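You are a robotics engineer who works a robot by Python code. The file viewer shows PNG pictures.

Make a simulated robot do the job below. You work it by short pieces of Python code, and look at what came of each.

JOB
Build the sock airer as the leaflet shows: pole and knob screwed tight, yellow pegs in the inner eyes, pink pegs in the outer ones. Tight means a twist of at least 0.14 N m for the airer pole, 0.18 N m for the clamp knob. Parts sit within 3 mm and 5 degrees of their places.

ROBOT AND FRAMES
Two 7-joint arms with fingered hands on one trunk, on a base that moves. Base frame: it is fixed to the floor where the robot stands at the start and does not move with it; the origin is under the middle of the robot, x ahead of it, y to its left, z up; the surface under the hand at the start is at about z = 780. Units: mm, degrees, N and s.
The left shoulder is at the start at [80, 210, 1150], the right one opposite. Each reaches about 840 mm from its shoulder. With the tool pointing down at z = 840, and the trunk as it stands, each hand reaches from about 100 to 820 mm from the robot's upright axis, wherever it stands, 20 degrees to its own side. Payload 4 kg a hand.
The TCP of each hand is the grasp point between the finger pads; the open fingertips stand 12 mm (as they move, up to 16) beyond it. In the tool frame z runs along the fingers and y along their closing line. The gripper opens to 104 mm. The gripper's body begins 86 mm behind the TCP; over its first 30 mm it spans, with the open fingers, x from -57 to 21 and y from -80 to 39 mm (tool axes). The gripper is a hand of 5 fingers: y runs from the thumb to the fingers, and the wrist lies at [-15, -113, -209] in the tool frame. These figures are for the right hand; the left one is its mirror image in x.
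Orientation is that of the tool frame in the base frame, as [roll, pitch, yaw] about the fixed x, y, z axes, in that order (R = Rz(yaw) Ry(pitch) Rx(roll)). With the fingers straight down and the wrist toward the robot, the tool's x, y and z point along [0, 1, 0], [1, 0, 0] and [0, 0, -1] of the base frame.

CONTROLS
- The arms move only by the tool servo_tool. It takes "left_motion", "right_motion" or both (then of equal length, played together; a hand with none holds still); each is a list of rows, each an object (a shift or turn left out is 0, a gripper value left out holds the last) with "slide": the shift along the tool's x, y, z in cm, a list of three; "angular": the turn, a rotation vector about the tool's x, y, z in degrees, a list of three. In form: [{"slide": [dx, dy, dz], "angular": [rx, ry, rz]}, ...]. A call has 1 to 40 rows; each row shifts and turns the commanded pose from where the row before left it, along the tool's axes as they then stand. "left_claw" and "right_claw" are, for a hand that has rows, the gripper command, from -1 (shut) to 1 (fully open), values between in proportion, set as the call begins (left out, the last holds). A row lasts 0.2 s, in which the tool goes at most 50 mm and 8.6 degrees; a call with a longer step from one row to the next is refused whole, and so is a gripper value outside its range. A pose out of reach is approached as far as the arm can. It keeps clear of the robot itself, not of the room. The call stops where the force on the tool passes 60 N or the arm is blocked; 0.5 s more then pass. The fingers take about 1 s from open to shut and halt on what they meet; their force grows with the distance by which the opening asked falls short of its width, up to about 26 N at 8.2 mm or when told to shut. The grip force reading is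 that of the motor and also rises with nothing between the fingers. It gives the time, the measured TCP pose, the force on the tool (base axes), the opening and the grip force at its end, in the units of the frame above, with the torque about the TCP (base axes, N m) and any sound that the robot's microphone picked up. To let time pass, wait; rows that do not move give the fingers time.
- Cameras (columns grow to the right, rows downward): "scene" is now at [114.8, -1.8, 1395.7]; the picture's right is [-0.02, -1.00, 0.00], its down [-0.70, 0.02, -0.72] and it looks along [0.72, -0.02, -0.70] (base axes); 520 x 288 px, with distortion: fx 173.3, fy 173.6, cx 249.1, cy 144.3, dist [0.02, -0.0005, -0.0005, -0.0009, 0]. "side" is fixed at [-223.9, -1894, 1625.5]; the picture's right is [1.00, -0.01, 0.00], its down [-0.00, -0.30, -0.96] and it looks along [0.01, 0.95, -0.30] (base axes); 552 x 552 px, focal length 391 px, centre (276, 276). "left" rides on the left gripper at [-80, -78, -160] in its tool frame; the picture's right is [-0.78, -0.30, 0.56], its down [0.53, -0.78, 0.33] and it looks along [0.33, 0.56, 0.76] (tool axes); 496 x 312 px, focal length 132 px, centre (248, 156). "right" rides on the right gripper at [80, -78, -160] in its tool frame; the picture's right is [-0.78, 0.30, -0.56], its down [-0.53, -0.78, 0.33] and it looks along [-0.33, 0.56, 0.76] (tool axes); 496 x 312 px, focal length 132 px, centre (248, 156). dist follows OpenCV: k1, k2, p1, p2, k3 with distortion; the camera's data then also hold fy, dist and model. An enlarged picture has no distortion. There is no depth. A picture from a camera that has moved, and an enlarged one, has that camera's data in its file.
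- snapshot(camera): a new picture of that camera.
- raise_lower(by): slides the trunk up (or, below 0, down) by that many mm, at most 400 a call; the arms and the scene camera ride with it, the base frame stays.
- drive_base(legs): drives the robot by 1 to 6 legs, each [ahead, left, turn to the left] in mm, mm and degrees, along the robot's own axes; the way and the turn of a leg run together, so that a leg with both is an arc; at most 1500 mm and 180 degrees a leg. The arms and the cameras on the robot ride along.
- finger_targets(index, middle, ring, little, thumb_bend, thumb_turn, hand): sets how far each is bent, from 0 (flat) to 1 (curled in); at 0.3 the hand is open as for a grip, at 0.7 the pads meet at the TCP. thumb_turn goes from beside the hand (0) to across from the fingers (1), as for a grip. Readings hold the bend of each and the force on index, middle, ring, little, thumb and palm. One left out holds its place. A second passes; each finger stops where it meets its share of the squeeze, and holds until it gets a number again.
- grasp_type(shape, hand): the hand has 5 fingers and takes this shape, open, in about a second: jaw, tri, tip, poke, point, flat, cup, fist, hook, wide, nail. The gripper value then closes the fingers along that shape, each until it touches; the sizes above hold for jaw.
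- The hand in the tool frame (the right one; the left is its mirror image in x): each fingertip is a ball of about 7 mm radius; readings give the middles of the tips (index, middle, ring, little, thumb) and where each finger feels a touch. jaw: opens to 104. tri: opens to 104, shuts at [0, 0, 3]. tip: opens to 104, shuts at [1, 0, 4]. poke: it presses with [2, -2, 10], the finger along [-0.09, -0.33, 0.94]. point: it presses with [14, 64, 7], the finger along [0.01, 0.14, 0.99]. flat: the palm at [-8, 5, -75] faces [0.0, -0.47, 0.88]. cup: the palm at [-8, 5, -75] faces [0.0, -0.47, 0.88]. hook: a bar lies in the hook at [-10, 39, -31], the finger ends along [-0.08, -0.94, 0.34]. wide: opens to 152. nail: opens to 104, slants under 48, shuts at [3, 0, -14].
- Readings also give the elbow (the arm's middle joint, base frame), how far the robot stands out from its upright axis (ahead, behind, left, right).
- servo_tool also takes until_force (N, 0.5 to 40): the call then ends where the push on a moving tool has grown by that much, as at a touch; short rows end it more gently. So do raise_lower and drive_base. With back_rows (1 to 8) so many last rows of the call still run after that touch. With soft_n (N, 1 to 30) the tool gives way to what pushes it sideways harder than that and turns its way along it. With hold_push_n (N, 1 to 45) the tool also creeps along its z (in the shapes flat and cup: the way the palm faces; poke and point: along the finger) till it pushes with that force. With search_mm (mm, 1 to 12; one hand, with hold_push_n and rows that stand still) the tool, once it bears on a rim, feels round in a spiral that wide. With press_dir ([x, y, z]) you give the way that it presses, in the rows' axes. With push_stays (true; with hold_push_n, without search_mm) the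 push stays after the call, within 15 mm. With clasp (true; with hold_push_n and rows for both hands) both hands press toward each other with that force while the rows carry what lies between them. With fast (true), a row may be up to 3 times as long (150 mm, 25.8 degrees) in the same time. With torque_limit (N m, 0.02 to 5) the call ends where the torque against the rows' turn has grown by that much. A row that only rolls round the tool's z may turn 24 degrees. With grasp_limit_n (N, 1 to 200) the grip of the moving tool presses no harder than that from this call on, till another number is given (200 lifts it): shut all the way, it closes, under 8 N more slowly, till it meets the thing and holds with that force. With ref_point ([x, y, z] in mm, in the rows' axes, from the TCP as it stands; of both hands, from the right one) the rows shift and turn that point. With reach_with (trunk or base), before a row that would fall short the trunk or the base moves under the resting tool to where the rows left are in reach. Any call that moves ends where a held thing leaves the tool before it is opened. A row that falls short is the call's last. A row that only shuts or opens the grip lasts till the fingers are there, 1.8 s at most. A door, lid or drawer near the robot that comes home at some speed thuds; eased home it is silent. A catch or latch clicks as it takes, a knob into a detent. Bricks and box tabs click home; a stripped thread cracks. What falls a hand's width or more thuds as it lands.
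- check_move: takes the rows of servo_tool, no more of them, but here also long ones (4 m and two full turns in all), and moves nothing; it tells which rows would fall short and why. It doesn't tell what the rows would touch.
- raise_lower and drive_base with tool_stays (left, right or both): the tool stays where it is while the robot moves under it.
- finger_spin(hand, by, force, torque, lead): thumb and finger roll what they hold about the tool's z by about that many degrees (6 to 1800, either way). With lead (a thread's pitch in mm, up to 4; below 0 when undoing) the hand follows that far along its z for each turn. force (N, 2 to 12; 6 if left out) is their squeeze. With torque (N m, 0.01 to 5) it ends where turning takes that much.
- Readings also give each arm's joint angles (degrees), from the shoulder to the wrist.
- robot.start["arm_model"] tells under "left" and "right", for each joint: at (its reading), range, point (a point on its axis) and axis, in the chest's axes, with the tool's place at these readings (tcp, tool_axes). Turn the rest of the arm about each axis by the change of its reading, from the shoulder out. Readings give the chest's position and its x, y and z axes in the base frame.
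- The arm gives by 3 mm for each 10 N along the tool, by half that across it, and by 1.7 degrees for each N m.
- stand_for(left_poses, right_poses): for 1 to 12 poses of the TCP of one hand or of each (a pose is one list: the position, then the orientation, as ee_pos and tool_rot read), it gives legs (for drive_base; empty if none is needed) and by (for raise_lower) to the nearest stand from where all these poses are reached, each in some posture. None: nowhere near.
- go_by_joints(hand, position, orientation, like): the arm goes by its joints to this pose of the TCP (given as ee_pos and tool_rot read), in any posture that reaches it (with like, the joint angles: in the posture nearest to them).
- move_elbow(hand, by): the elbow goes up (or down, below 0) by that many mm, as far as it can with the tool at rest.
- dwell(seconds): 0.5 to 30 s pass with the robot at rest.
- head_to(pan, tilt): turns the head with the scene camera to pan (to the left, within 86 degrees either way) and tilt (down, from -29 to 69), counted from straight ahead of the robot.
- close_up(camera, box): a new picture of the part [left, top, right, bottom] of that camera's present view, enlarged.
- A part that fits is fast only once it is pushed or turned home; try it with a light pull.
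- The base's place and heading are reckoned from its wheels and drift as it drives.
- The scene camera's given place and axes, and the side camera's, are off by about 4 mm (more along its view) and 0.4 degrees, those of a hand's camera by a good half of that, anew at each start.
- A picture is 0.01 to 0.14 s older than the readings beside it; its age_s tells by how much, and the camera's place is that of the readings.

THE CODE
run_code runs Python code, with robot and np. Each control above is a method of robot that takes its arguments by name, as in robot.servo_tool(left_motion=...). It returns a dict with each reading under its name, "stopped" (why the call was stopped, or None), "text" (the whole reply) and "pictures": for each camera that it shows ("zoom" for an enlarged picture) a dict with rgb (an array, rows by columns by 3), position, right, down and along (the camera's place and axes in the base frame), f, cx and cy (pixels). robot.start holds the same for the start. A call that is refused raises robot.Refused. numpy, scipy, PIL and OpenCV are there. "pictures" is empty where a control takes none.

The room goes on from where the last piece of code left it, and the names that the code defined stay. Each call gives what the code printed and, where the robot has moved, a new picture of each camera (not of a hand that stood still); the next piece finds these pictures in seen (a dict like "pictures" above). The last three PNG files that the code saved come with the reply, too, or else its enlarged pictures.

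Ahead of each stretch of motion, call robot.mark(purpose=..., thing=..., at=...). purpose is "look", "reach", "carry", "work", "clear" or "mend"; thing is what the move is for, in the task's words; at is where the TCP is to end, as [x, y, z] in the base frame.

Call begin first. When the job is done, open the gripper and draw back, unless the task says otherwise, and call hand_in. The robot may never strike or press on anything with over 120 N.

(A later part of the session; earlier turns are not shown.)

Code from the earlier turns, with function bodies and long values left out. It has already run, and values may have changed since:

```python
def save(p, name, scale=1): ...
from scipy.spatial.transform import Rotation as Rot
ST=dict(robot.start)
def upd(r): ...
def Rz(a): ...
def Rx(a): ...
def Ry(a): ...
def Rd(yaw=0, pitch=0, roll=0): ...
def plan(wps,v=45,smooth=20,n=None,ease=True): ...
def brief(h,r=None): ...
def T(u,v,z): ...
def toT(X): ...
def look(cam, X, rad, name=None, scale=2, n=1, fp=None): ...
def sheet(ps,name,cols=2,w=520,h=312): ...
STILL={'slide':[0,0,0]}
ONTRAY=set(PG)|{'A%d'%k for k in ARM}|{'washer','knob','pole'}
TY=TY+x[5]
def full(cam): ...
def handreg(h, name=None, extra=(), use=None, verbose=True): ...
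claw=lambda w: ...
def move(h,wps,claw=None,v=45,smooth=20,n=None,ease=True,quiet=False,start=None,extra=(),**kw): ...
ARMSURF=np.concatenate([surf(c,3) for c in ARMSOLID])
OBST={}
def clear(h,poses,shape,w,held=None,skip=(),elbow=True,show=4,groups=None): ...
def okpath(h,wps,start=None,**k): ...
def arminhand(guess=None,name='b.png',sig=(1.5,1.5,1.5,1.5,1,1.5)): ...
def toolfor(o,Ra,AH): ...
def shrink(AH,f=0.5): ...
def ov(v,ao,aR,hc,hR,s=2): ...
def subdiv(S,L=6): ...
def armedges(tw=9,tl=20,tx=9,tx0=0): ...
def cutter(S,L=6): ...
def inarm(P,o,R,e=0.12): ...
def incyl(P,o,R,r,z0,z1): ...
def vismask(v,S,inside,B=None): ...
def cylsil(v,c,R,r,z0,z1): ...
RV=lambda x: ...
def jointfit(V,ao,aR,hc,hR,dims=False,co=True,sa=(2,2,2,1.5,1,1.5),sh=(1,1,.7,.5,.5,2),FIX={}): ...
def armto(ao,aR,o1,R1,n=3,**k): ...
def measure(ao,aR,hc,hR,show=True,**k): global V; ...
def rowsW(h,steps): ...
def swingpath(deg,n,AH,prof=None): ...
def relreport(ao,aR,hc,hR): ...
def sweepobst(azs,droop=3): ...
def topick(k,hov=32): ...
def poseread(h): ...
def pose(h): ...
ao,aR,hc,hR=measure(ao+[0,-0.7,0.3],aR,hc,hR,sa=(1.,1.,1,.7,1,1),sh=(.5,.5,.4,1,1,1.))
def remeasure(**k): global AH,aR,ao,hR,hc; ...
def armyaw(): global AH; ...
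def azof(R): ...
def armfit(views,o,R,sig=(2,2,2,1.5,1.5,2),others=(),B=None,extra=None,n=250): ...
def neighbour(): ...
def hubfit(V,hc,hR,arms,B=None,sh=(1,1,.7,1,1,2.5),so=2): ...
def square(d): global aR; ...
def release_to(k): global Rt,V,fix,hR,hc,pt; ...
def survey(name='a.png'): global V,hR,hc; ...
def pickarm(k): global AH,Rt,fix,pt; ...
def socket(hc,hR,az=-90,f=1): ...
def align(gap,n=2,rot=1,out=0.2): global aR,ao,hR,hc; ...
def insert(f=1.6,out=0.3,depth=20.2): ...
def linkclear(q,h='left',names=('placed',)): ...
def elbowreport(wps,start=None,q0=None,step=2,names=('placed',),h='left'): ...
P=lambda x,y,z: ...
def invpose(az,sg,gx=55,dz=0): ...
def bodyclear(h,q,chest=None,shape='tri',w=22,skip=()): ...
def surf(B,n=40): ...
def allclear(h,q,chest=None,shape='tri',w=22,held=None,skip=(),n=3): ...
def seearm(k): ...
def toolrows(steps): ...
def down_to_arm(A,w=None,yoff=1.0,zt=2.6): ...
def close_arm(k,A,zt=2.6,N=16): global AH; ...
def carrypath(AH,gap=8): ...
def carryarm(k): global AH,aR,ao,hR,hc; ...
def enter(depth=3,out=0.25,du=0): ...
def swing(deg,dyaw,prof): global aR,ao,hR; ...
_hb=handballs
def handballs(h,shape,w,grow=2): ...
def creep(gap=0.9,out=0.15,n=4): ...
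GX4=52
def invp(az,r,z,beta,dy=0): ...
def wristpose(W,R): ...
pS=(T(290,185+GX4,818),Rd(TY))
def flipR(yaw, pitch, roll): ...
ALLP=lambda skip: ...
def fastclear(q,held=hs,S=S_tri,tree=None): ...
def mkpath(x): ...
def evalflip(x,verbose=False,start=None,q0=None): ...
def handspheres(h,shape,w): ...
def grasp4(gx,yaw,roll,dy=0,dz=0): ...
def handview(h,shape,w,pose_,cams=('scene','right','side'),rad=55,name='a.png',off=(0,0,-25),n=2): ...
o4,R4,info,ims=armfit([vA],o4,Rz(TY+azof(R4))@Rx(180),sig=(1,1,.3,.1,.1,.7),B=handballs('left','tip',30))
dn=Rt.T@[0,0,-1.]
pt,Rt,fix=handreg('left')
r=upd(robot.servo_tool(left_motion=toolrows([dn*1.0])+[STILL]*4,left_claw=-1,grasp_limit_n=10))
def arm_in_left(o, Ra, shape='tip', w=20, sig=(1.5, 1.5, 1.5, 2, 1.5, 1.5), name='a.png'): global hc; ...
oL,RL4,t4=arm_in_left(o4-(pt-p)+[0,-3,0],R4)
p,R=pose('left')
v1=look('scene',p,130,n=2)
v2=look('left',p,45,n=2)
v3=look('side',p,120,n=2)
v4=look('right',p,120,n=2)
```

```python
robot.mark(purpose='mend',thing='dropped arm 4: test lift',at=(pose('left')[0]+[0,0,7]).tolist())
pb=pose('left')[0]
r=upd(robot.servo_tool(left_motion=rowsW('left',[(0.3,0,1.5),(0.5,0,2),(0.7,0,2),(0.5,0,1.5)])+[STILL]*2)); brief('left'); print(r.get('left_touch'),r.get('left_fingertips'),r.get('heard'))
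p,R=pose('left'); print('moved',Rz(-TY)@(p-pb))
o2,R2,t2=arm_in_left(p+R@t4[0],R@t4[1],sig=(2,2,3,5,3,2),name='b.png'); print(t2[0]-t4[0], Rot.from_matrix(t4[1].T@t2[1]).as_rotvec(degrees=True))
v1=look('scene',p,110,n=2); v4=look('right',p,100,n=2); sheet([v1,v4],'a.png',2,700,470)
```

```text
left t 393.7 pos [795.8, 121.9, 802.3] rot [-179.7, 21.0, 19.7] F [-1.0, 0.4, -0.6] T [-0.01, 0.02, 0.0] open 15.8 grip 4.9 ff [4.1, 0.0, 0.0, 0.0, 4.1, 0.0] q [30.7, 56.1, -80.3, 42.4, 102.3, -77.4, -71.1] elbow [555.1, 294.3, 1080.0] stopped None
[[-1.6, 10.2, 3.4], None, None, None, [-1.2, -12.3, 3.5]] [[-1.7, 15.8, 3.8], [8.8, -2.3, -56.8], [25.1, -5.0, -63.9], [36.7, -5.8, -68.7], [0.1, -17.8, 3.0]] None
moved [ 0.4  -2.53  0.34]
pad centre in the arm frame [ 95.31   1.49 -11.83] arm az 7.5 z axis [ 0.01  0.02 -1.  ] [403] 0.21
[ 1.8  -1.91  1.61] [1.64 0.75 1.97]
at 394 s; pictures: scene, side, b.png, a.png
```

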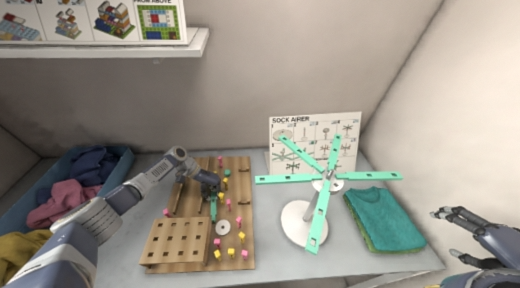

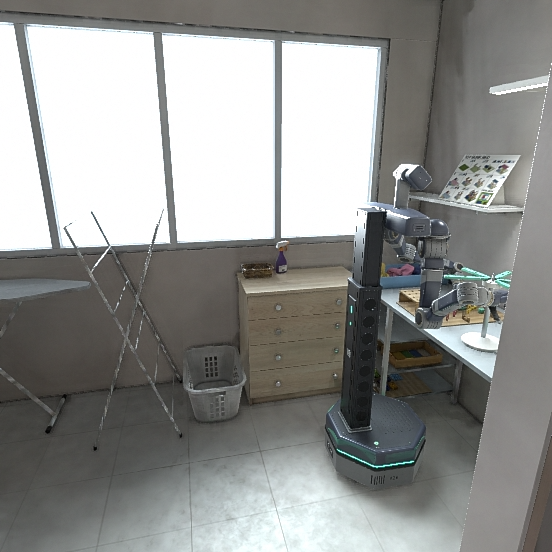

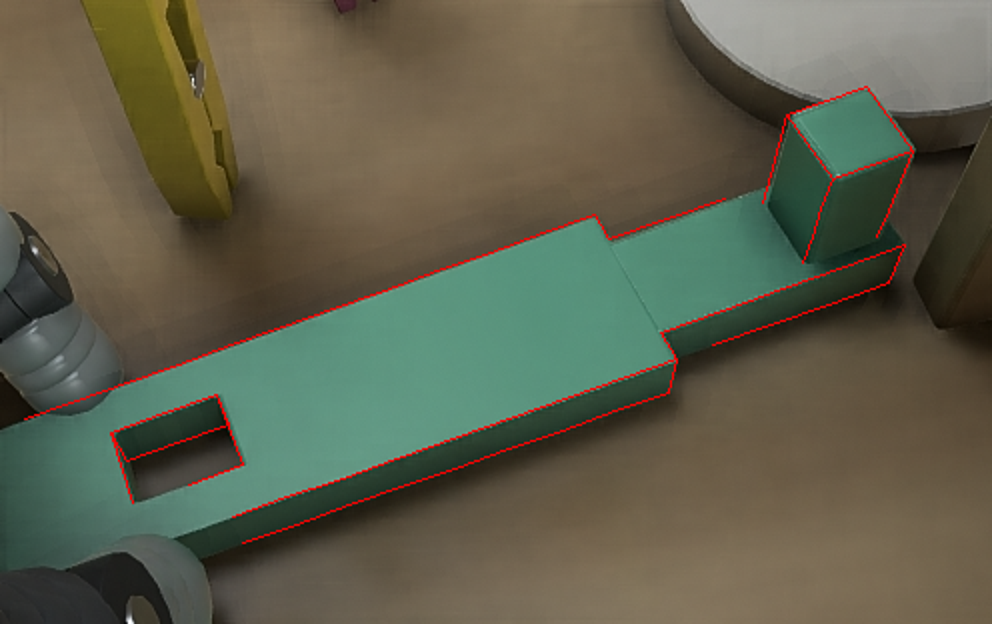

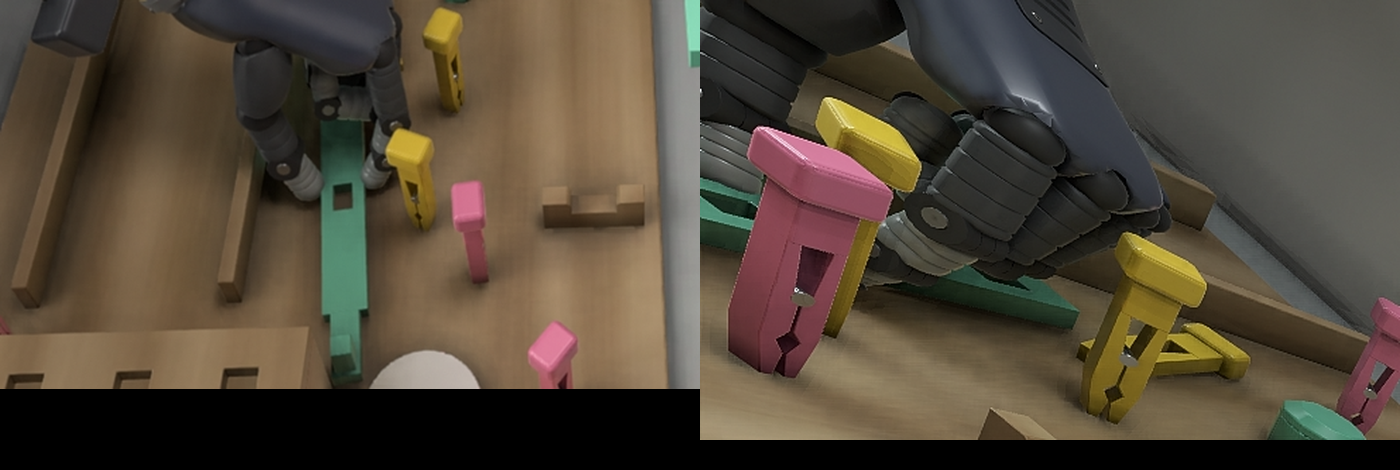

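```python
pb=pose('left')[0]; tprev=t2
r=upd(robot.servo_tool(left_motion=rowsW('left',[(0.7,0.3,1.5),(1,0.3,2),(0.7,0.3,1.5)])+[STILL]*2)); brief('left'); print(r.get('left_touch'),r.get('left_fingertips'),r.get('heard'))
p,R=pose('left'); print('moved',Rz(-TY)@(p-pb))
o2,R2,t2=arm_in_left(p+R@tprev[0],R@tprev[1],sig=(2,2,4,5,3,2),name='b.png'); print(t2[0]-tprev[0], Rot.from_matrix(tprev[1].T@t2[1]).as_rotvec(degrees=True))
v1=look('scene',p,110,n=2); v4=look('right',p,100,n=2); sheet([v1,v4],'a.png',2,700,470)
```

```text
left t 394.8 pos [797.7, 122.7, 808.8] rot [-179.7, 21.0, 19.7] F [0.9, -0.7, -0.8] T [-0.01, 0.03, 0.0] open 16.0 grip 4.9 ff [4.4, 0.0, 0.0, 0.0, 4.3, 0.0] q [30.7, 56.6, -80.0, 42.7, 102.3, -77.9, -70.6] elbow [557.3, 298.7, 1078.7] stopped None
[[-0.9, 9.1, 4.0], None, None, None, [-0.9, -13.2, 3.4]] [[-0.5, 14.5, 3.8], [8.8, -2.3, -56.8], [25.1, -5.0, -63.9], [36.7, -5.8, -68.7], [-0.7, -19.1, 2.7]] None
moved [1.72 1.12 6.  ]
pad centre in the arm frame [ 95.82   2.1  -11.58] arm az 7.9 z axis [ 0.05  0.02 -1.  ] [395] 0.19
[1.45 0.03 3.5 ] [-0.32  2.42 -0.36]
at 395 s; pictures: scene, left, side, b.png, a.png
```

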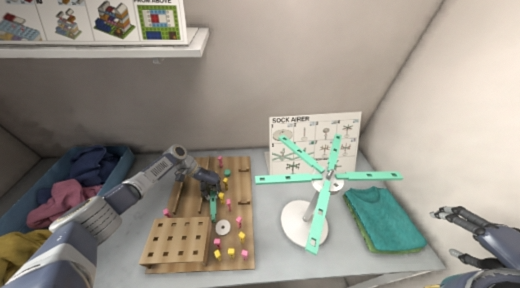

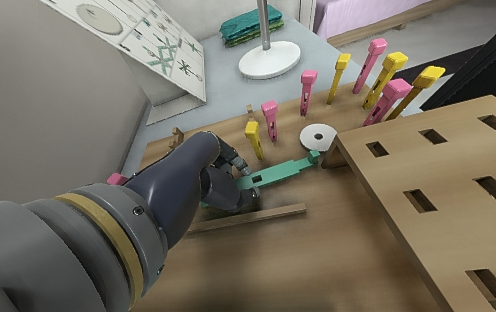

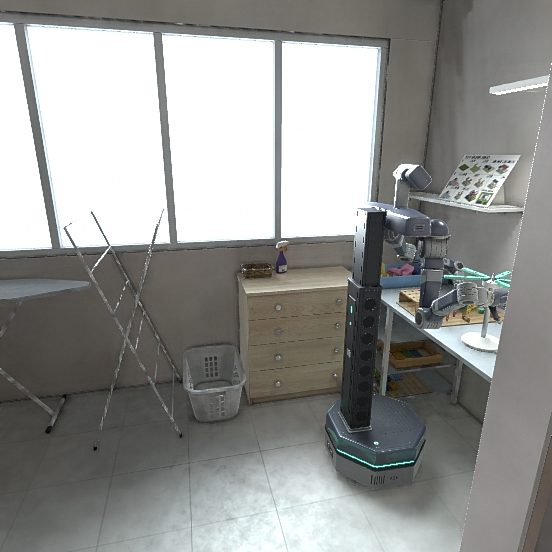

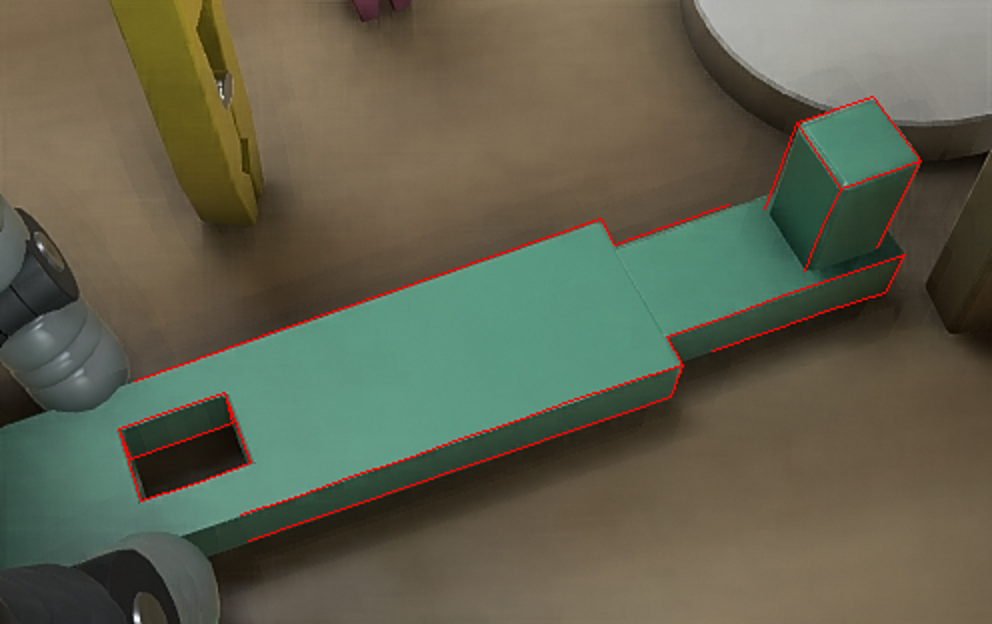

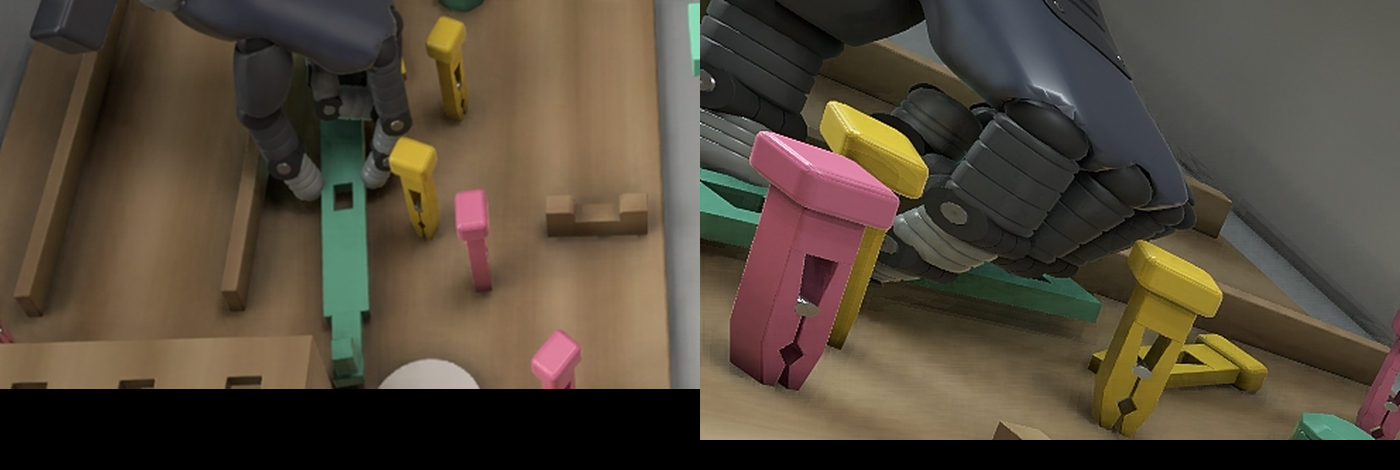

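```python
p,R=pose('left'); print(toT(p), Rz(-TY)@R); tA=t2
print(list(OBST), ONTRAY)
heldA=ARMSURF@tA[1].T+tA[0]
def armpose(o,Ra,t=None):
    t=t or tA; Rh=Ra@t[1].T; return o-Rh@t[0],Rh
def lay(u,v,z,az,pitch=0): return T(u,v,z),Rz(TY+az)@Ry(-pitch)@Rx(180)
oA,RA=p+R@tA[0],R@tA[1]; print(toT(oA),azof(RA))
wps=[armpose(*lay(*a)) for a in [(168,160,815,8,2),(185,175,821,18,1),(235,186,821,50,1),(290,192,821,90,1)]]
ps=plan([(p,R)]+wps,v=20,smooth=15); print(len(ps))
for i in range(0,len(ps),2): print(i,np.round(toT(ps[i][0])),clear('left',[ps[i]],'tip',16,held=heldA,skip=('A4',),show=0)[:5])
print(okpath('left',wps,v=20,smooth=15))
save(full('scene'),'a.png')
```

```text
[252.18 164.19 806.88] [[ 0.92  0.17 -0.35]
 [ 0.16 -0.99 -0.06]
 [-0.36 -0.   -0.93]]
['Y1', 'Y2', 'P1', 'P2', 'Y3', 'P3', 'P4', 'Y4', 'Y5', 'Y6', 'P5', 'P6', 'rack', 'rails', 'knob', 'washer', 'pole', 'base', 'leaflet', 'shelf', 'tub', 'hub', 'placed', 'A4'] {'Y3', 'Y5', 'P5', 'P3', 'Y2', 'P1', 'washer', 'Y1', 'P2', 'Y4', 'P4', 'P6', 'knob'}
[156.55 153.17 786.77] 7.865116916680997
29
0 [252. 164. 807.] [('table', (0.3, 'held', 0)), ('rack', (2.9, 'held', 0)), ('Y5', (4.4, 'curled', 0)), ('washer', (7.2, 'held', 0)), ('Y6', (9.3, 'held', 0))]
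2 [261. 171. 825.] [('rack', (11.5, 'held', 0)), ('Y5', (12.6, 'curled', 0)), ('rails', (12.7, 'held', 0)), ('table', (19.9, 'held', 0)), ('washer', (20.0, 'held', 0))]
4 [273. 192. 836.] [('rails', (11.8, 'held', 0)), ('rack', (25.8, 'held', 0)), ('table', (32.7, 'held', 0)), ('Y5', (34.4, 'index', 0)), ('Y4', (40.9, 'held', 0))]
6 [280. 208. 837.] [('rails', (12.4, 'held', 0)), ('table', (34.8, 'held', 0)), ('rack', (36.1, 'held', 0)), ('Y4', (46.1, 'held', 0)), ('washer', (51.9, 'held', 0))]
8 [284. 220. 837.] [('rails', (12.2, 'held', 0)), ('table', (34.9, 'held', 0)), ('rack', (44.2, 'held', 0)), ('Y4', (47.0, 'held', 0)), ('washer', (59.3, 'held', 0))]
10 [289. 231. 837.] [('rails', (12.1, 'held', 0)), ('table', (34.9, 'held', 0)), ('Y4', (43.5, 'held', 0)), ('rack', (53.5, 'held', 0)), ('washer', (68.0, 'held', 0))]
12 [293. 243. 837.] [('rails', (11.9, 'held', 0)), ('table', (34.9, 'held', 0)), ('Y4', (41.5, 'held', 0)), ('rack', (64.2, 'held', 0)), ('P4', (74.3, 'held', 0))]
14 [297. 254. 837.] [('rails', (11.9, 'held', 0)), ('table', (34.9, 'held', 0)), ('Y4', (43.6, 'held', 0)), ('rack', (76.0, 'held', 0)), ('P4', (79.5, 'held', 0))]
16 [298. 262. 837.] [('rails', (11.8, 'held', 0)), ('table', (34.9, 'held', 0)), ('Y4', (46.0, 'held', 0)), ('Y5', (76.9, 'held', 0)), ('Y6', (77.3, 'held', 0))]
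18 [297. 267. 837.] [('rails', (11.8, 'held', 0)), ('table', (34.9, 'held', 0)), ('Y4', (48.1, 'held', 0)), ('Y5', (70.3, 'held', 0)), ('Y6', (73.7, 'held', 0))]
20 [296. 272. 837.] [('rails', (11.8, 'held', 0)), ('table', (34.9, 'held', 0)), ('Y4', (51.6, 'held', 0)), ('Y5', (64.9, 'held', 0)), ('Y6', (67.7, 'held', 0))]
22 [295. 276. 837.] [('rails', (11.8, 'held', 0)), ('table', (34.9, 'held', 0)), ('Y4', (55.6, 'held', 0)), ('Y6', (59.8, 'held', 0)), ('Y5', (61.5, 'held', 0))]
24 [294. 281. 837.] [('rails', (11.8, 'held', 0)), ('table', (34.9, 'held', 0)), ('Y6', (53.3, 'held', 0)), ('Y5', (60.6, 'held', 0)), ('Y4', (61.1, 'held', 0))]
26 [293. 286. 837.] [('rails', (11.8, 'held', 0)), ('table', (34.9, 'held', 0)), ('Y6', (49.0, 'held', 0)), ('Y5', (62.9, 'held', 0)), ('P6', (65.2, 'thumb', 0))]
28 [292. 289. 837.] [('rails', (11.7, 'held', 0)), ('table', (34.9, 'held', 0)), ('Y6', (48.2, 'held', 0)), ('P6', (63.7, 'thumb', 0)), ('Y5', (65.5, 'held', 0))]
(True, 28, 'every row is in reach')
at 395 s; pictures: scene, side, a.png
```

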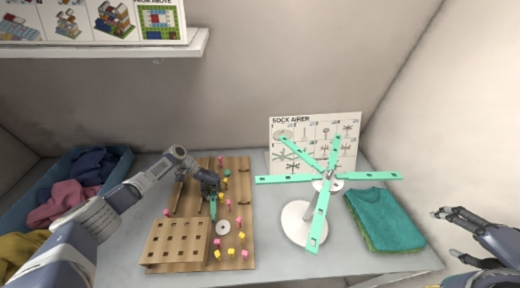

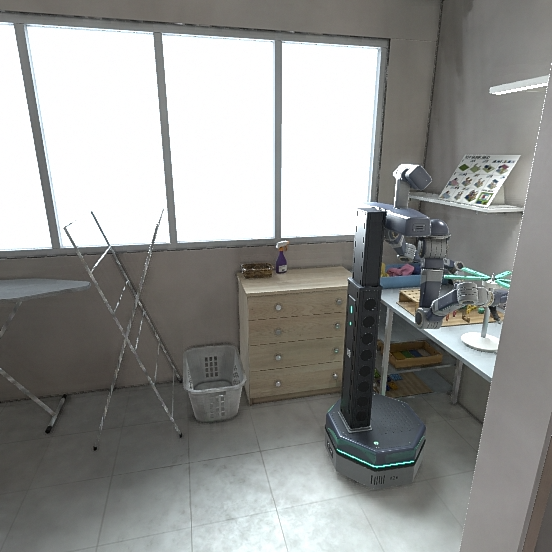

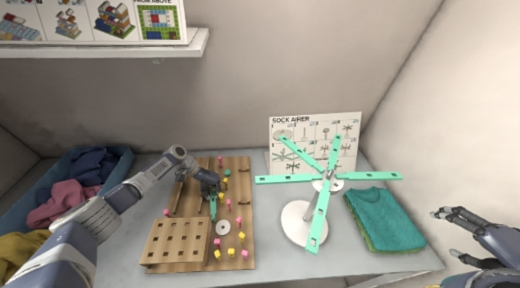

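```python
pb,Rb=pose('left'); tprev=tA
w1=(pb+Rz(TY)@[5,6,14],Rb)
print(clear('left',plan([(pb,Rb),w1],n=5,ease=False),'tip',16,held=heldA,skip=('A4',),show=0)[:5])
robot.mark(purpose='mend',thing='dropped arm 4: carry to the rails',at=wps[-1][0].tolist())
r=move('left',[w1],n=4); print(r.get('left_touch'),r.get('heard'))
p,R=pose('left')
best=None
o2,R2,t2=arm_in_left(p+R@tprev[0],R@tprev[1],sig=(2,2,6,8,5,2),name='b.png'); print(t2[0]-tprev[0], Rot.from_matrix(tprev[1].T@t2[1]).as_rotvec(degrees=True),toT(o2))
v1=look('scene',p,110,n=2); v4=look('right',p,100,n=2); sheet([v1,v4],'a.png',2,700,470)
```

```text
[('table', (0.3, 'held', 0)), ('rack', (2.9, 'held', 0)), ('Y5', (4.4, 'curled', 0)), ('washer', (7.2, 'held', 0)), ('Y6', (9.3, 'held', 0))]
4 rows; err [ 0.3   0.73 -0.2 ] [0. 0. 0.]
left t 395.9 pos [802.9, 130.1, 821.2] rot [-179.7, 21.0, 19.7] F [0.4, 0.6, 0.0] T [-0.04, 0.0, -0.01] open 16.0 grip 4.3 ff [4.4, 0.0, 0.0, 0.1, 4.4, 0.0] q [31.1, 58.0, -79.2, 42.9, 102.5, -79.4, -70.1] elbow [559.5, 301.4, 1084.5] stopped None
  > left joints allow a turn about the tool's z of: [30.0, -190.0]
[[-1.5, 8.9, 4.2], None, None, None, [-1.6, -13.0, 3.4]] None
pad centre in the arm frame [ 95.64   1.92 -11.49] arm az 7.9 z axis [ 0.05  0.02 -1.  ] [385] 0.21
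[0.26 0.22 0.08] [-0.17  0.16 -0.01] [162.22 159.66 800.4 ]
at 396 s; pictures: scene, left, side, b.png, a.png
```

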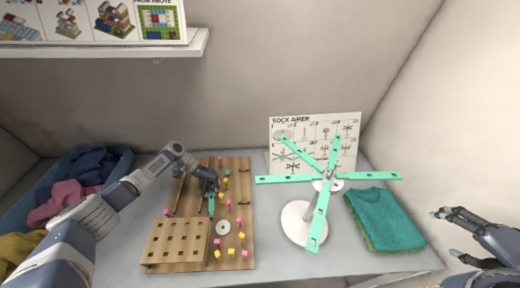

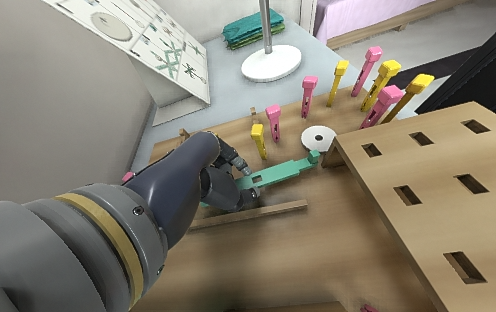

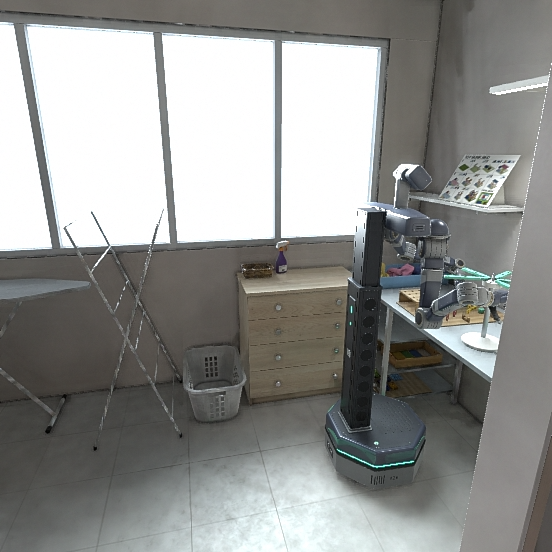

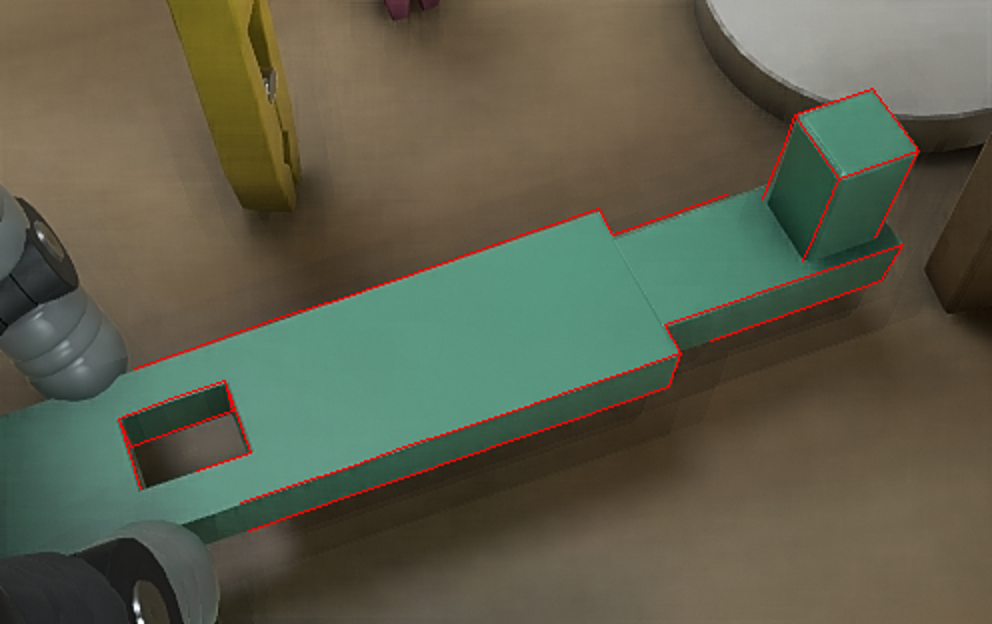

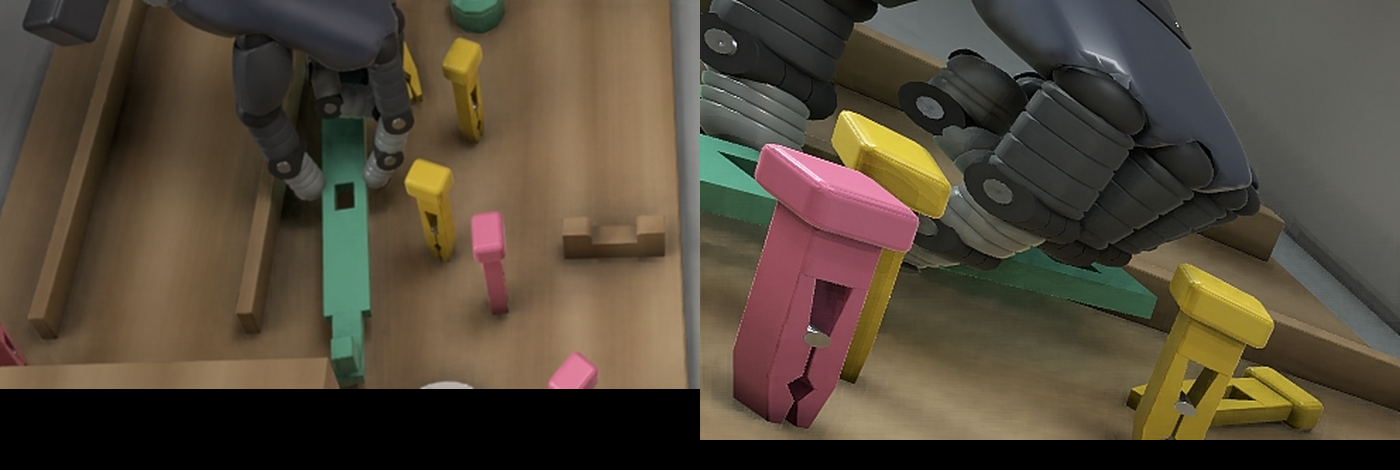

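```python
tA=t2; heldA=ARMSURF@tA[1].T+tA[0]
wps=[armpose(*lay(*a)) for a in [(171,165,816,10,2),(187,177,820,19,1),(235,186,820,50,1),(290,192,818,90,0)]]
print(clear('left',plan([pose('left')]+wps,v=24,smooth=15),'tip',16,held=heldA,skip=('A4',),show=0)[:5])
r=move('left',wps,v=24,smooth=15); print(r.get('left_touch'),r.get('heard')); assert not r['stopped']
p,R=pose('left')
o2,R2,t2=arm_in_left(p+R@tA[0],R@tA[1],sig=(2,2,4,5,4,2),name='b.png'); print(t2[0]-tA[0], Rot.from_matrix(tA[1].T@t2[1]).as_rotvec(degrees=True),toT(o2))
v1=look('scene',p,130,n=2); v4=look('right',p,120,n=2); sheet([v1,v4],'a.png',2,700,470)
```

```text
[('rails', (8.4, 'held', 23)), ('rack', (8.5, 'held', 0)), ('Y5', (12.0, 'curled', 0)), ('table', (13.9, 'held', 0)), ('washer', (16.8, 'held', 0))]
23 rows; err [-0.14  1.43 -0.07] [-0.01 -0.   -0.14]
left t 400.8 pos [816.8, 253.3, 833.1] rot [-179.9, 24.4, 101.6] F [-0.2, -1.0, 1.0] T [0.01, 0.02, 0.01] open 15.1 grip 4.3 ff [4.3, 0.1, 0.1, 0.0, 4.3, 0.0] q [73.7, 48.2, -92.1, 79.7, 66.7, -40.9, 11.0] elbow [386.7, 347.9, 1048.1] stopped None
  > left joints allow a turn about the tool's z of: [90.0, -160.0]
[[-1.1, 9.0, 3.8], None, None, None, [-0.8, -12.7, 3.9]] None
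pad centre in the arm frame [ 96.56   2.25 -11.86] arm az 90.3 z axis [ 0.01  0.03 -1.  ] [383] 0.22
[0.5  0.59 2.68] [-1.02  1.34 -0.41] [290.46 192.8  815.3 ]
at 401 s; pictures: scene, left, side, b.png, a.png
```

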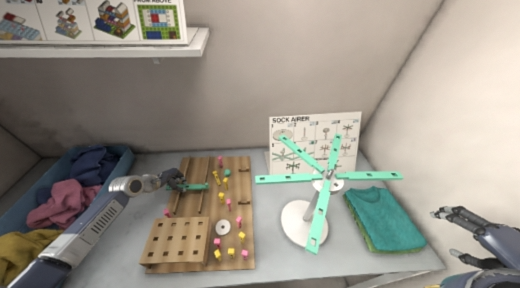

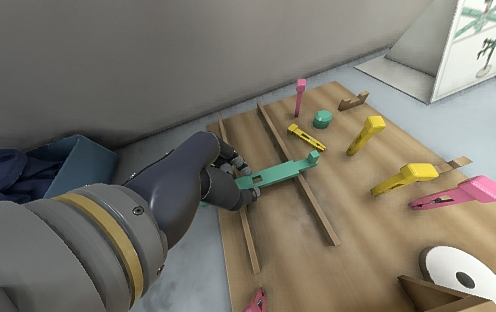

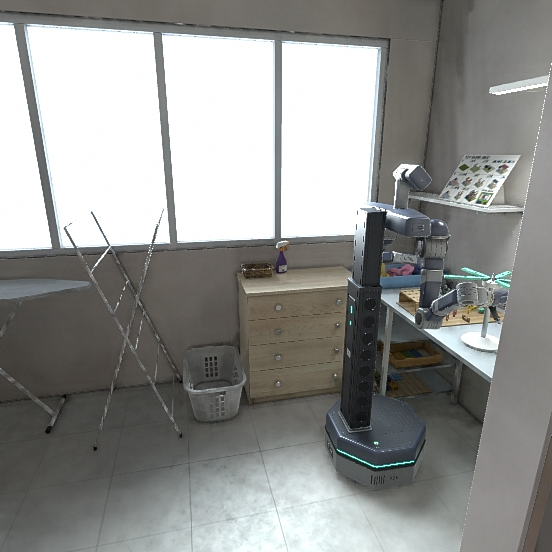

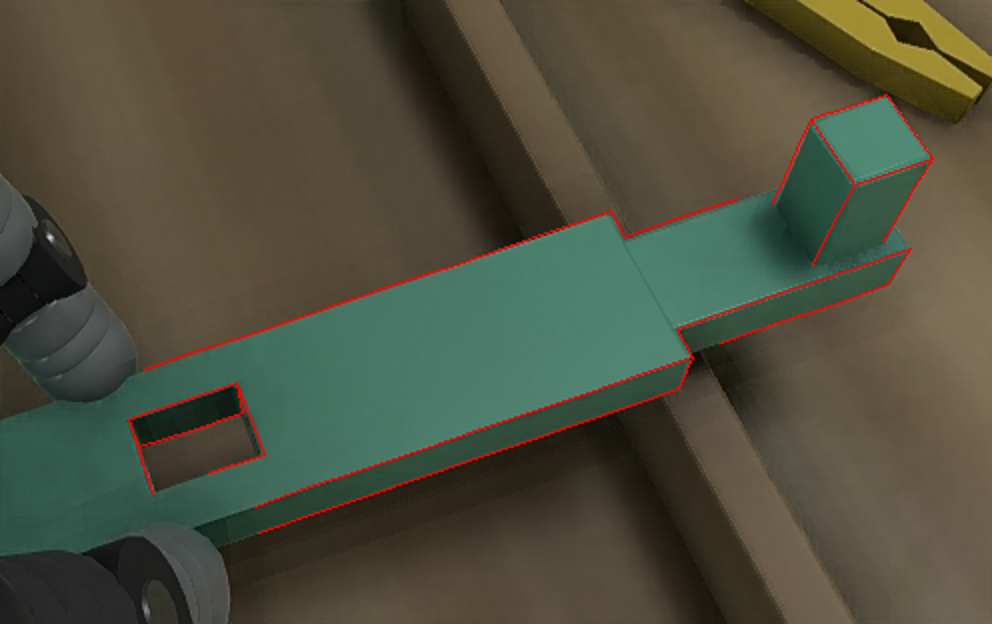

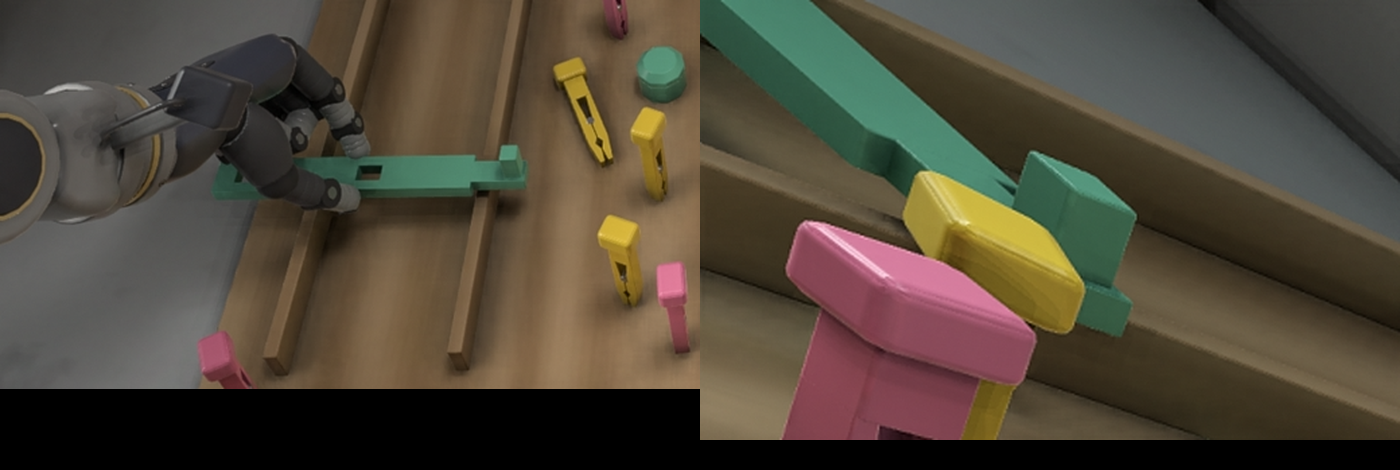

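```python
robot.mark(purpose='mend',thing='arm 4: set on the rails',at=(pose('left')[0]-[0,0,8]).tolist())
pb=pose('left')[0]
r=upd(robot.servo_tool(left_motion=rowsW('left',[(0,0,-3),(0,0,-2.5),(0,0,-1.5),(0,0,-1.2),(0,0,-0.8)]),until_force=1.5)); brief('left'); print(pose('left')[0]-pb)
p,R=pose('left')
o2,R2,t2=arm_in_left(p+R@t2[0],R@t2[1],sig=(2,2,4,5,4,2),name='b.png'); print(toT(o2),toT(o2+R2@[120,0,0]))
print(GX4, toT(pS[0]))
```

```text
left t 402.1 pos [816.1, 252.4, 824.2] rot [-179.9, 24.4, 101.5] F [-0.4, 0.3, -0.4] T [0.01, -0.01, 0.02] open 16.3 grip 4.0 ff [4.5, 0.0, 0.0, 0.0, 4.5, 0.0] q [73.6, 47.3, -92.3, 78.5, 67.1, -40.2, 9.4] elbow [386.8, 343.6, 1042.6] stopped None
[ 0.74 -0.43 -8.8 ]
pad centre in the arm frame [ 96.33   1.95 -11.74] arm az 90.5 z axis [-0.    0.01 -1.  ] [390] 0.21
[291.53 192.27 808.1 ] [290.49 312.26 809.08]
52 [290. 237. 818.]
at 402 s; pictures: scene, left, side, b.png
```

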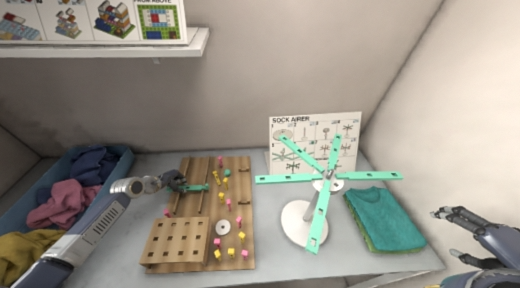

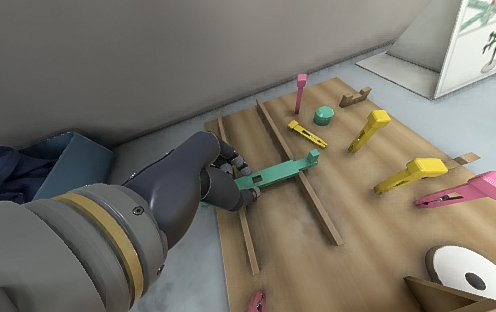

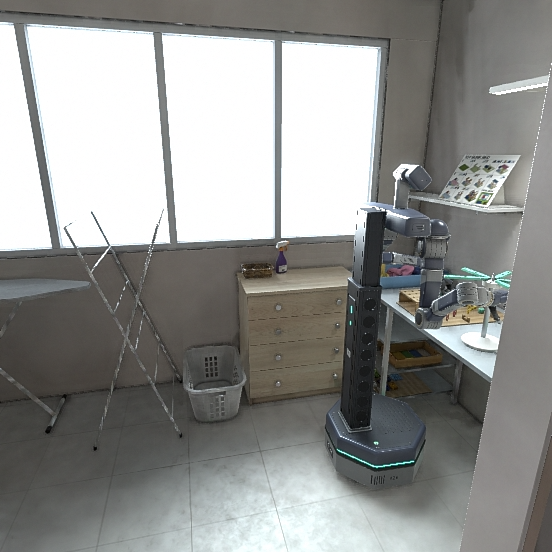

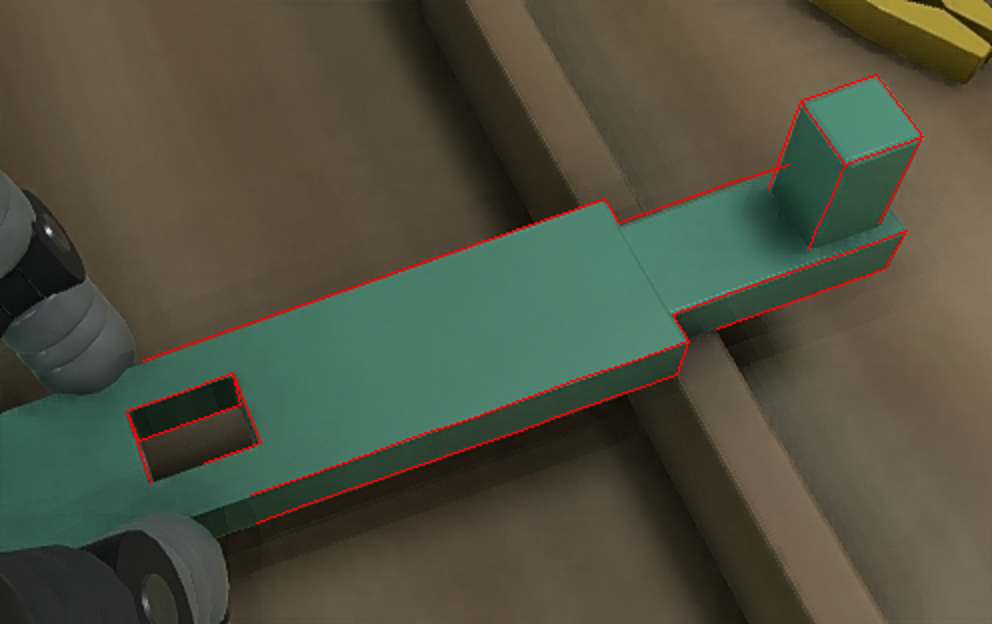

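```python
oL,RL4=o2,R2
Rg=Rd(TY+azof(R2)-90); pg=o2+R2@[GX4,0,0]; pg[2]=808.3+5+2.2
print(toT(pg), Rz(-TY)@Rg)
w1=(pg+[0,0,7],Rg)
print(clear('left',plan([pose('left'),w1],v=30),'tip',50,skip=('A4',),show=0)[:4]); print(clear('left',[w1,(pg,Rg)],'tri',104,skip=('A4',),show=0)[:4])
robot.mark(purpose='mend',thing='arm 4: regrip',at=pg.tolist())
r=upd(robot.servo_tool(left_motion=[STILL],left_claw=claw(50))); brief('left')
r=move('left',[w1],v=35)
r=upd(robot.grasp_type(shape='tri',hand='left')); brief('left')
o2,R2,t2=arm_in_left(oL,RL4,shape='tri',w=104,sig=(2,2,2,2,2,2),name='b.png'); print(toT(o2),toT(o2+R2@[120,0,0]),t2[0])
```

```text
[291.08 244.27 815.5 ] [[-0.01  1.    0.  ]
 [ 1.    0.01  0.  ]
 [ 0.    0.   -1.  ]]
[('rails', (14.4, 'indextip', 0)), ('table', (24.4, 'thumbtip', 6)), ('P6', (56.2, 'wrist', 2)), ('Y6', (76.9, 'indextip', 6))]
[('rails', (14.9, 'indextip', 1)), ('table', (17.4, 'thumbtip', 1)), ('Y6', (50.7, 'fingers', 1)), ('P6', (73.3, 'wrist', 1))]
left t 403.8 pos [816.0, 252.5, 824.3] rot [-179.9, 24.4, 101.5] F [0.3, -0.3, -0.3] T [0.01, -0.02, -0.02] open 49.5 grip 0.0 ff [0.0, 0.0, 0.0, 0.1, 0.0, 0.0] q [73.6, 47.3, -92.3, 78.5, 67.1, -40.2, 9.4] elbow [386.8, 343.6, 1042.6] stopped None
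6 rows; err [ 0.78 -0.49 -0.77] [-0.06 -0.21  0.33]
left t 405.5 pos [823.0, 207.7, 822.8] rot [179.8, 0.1, 100.7] F [-0.3, -0.1, -0.6] T [0.0, 0.01, -0.01] open 49.5 grip 0.0 ff [0.0, 0.0, 0.0, 0.0, 0.0, 0.1] q [60.3, 44.9, -94.0, 88.8, 21.6, -56.0, 40.8] elbow [429.8, 329.5, 1038.5] stopped None
  > left joints allow a turn about the tool's z of: [150.0, -160.0]
left t 406.4 pos [823.0, 207.6, 822.6] rot [179.8, 0.2, 100.7] F [0.3, -0.4, 0.6] T [-0.02, -0.02, 0.01] open 94.8 grip 0.1 ff [0.0, 0.1, 0.0, 0.0, 0.0, 0.0] q [60.3, 44.9, -94.0, 88.8, 21.7, -56.0, 40.7] elbow [429.8, 329.5, 1038.5] stopped None
pad centre in the arm frame [ 50.23   0.96 -10.36] arm az 90.7 z axis [ 0.  0. -1.] [407] 0.33
[291.46 193.34 807.72] [290.08 313.33 807.98] [-50.16  -1.12  14.05]
at 406 s; pictures: scene, left, side, b.png
```

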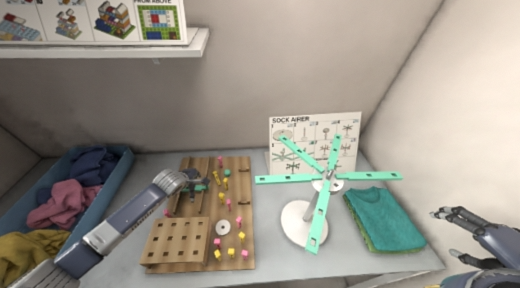

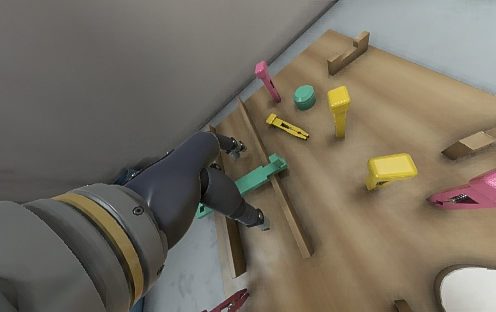

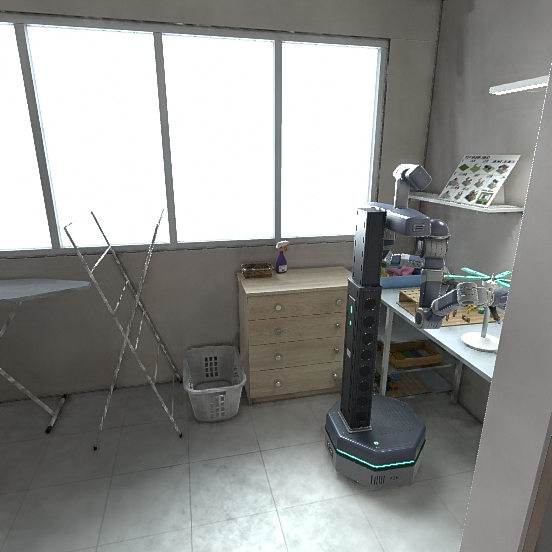

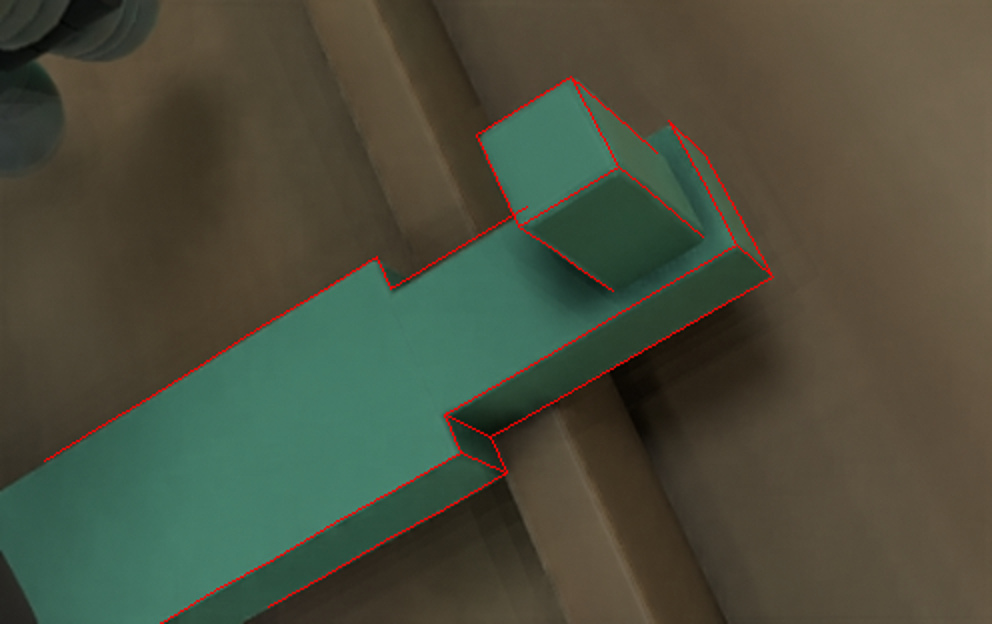

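```python
oL,RL4=o2,R2
p,R=pose('left'); pg=o2+R2@[GX4,0,0]; pg[2]=807.9+5+2.0; Rg=Rd(TY+azof(R2)-90)
print(Rz(-TY)@(pg-p))
r=move('left',[(pg,Rg)],n=3,claw=claw(40))
o2,R2,t2=arm_in_left(oL,RL4,shape='tri',w=40,sig=(2,2,2,2,2,2),name='b.png'); print(toT(o2),t2[0])
```

```text
[-0.95  1.77 -6.69]
3 rows; err [-1.02 -1.33  1.75] [ 0.23 -0.16 -0.23]
left t 407.7 pos [821.4, 208.0, 816.7] rot [179.8, -0.2, 100.3] F [0.6, 0.1, -0.7] T [0.0, 0.01, 0.01] open 46.6 grip 5.1 ff [0.1, 0.1, 0.0, 0.0, 0.1, 0.0] q [60.7, 44.4, -94.7, 88.2, 21.2, -55.1, 40.3] elbow [433.2, 328.3, 1034.2] stopped None
  > left joints allow a turn about the tool's z of: [150.0, -160.0]
pad centre in the arm frame [51.08 -0.51 -3.68] arm az 90.8 z axis [ 0.  0. -1.] [407] 0.36
[290.87 193.16 809.44] [-51.08   0.83   7.03]
at 408 s; pictures: scene, left, side, b.png
```

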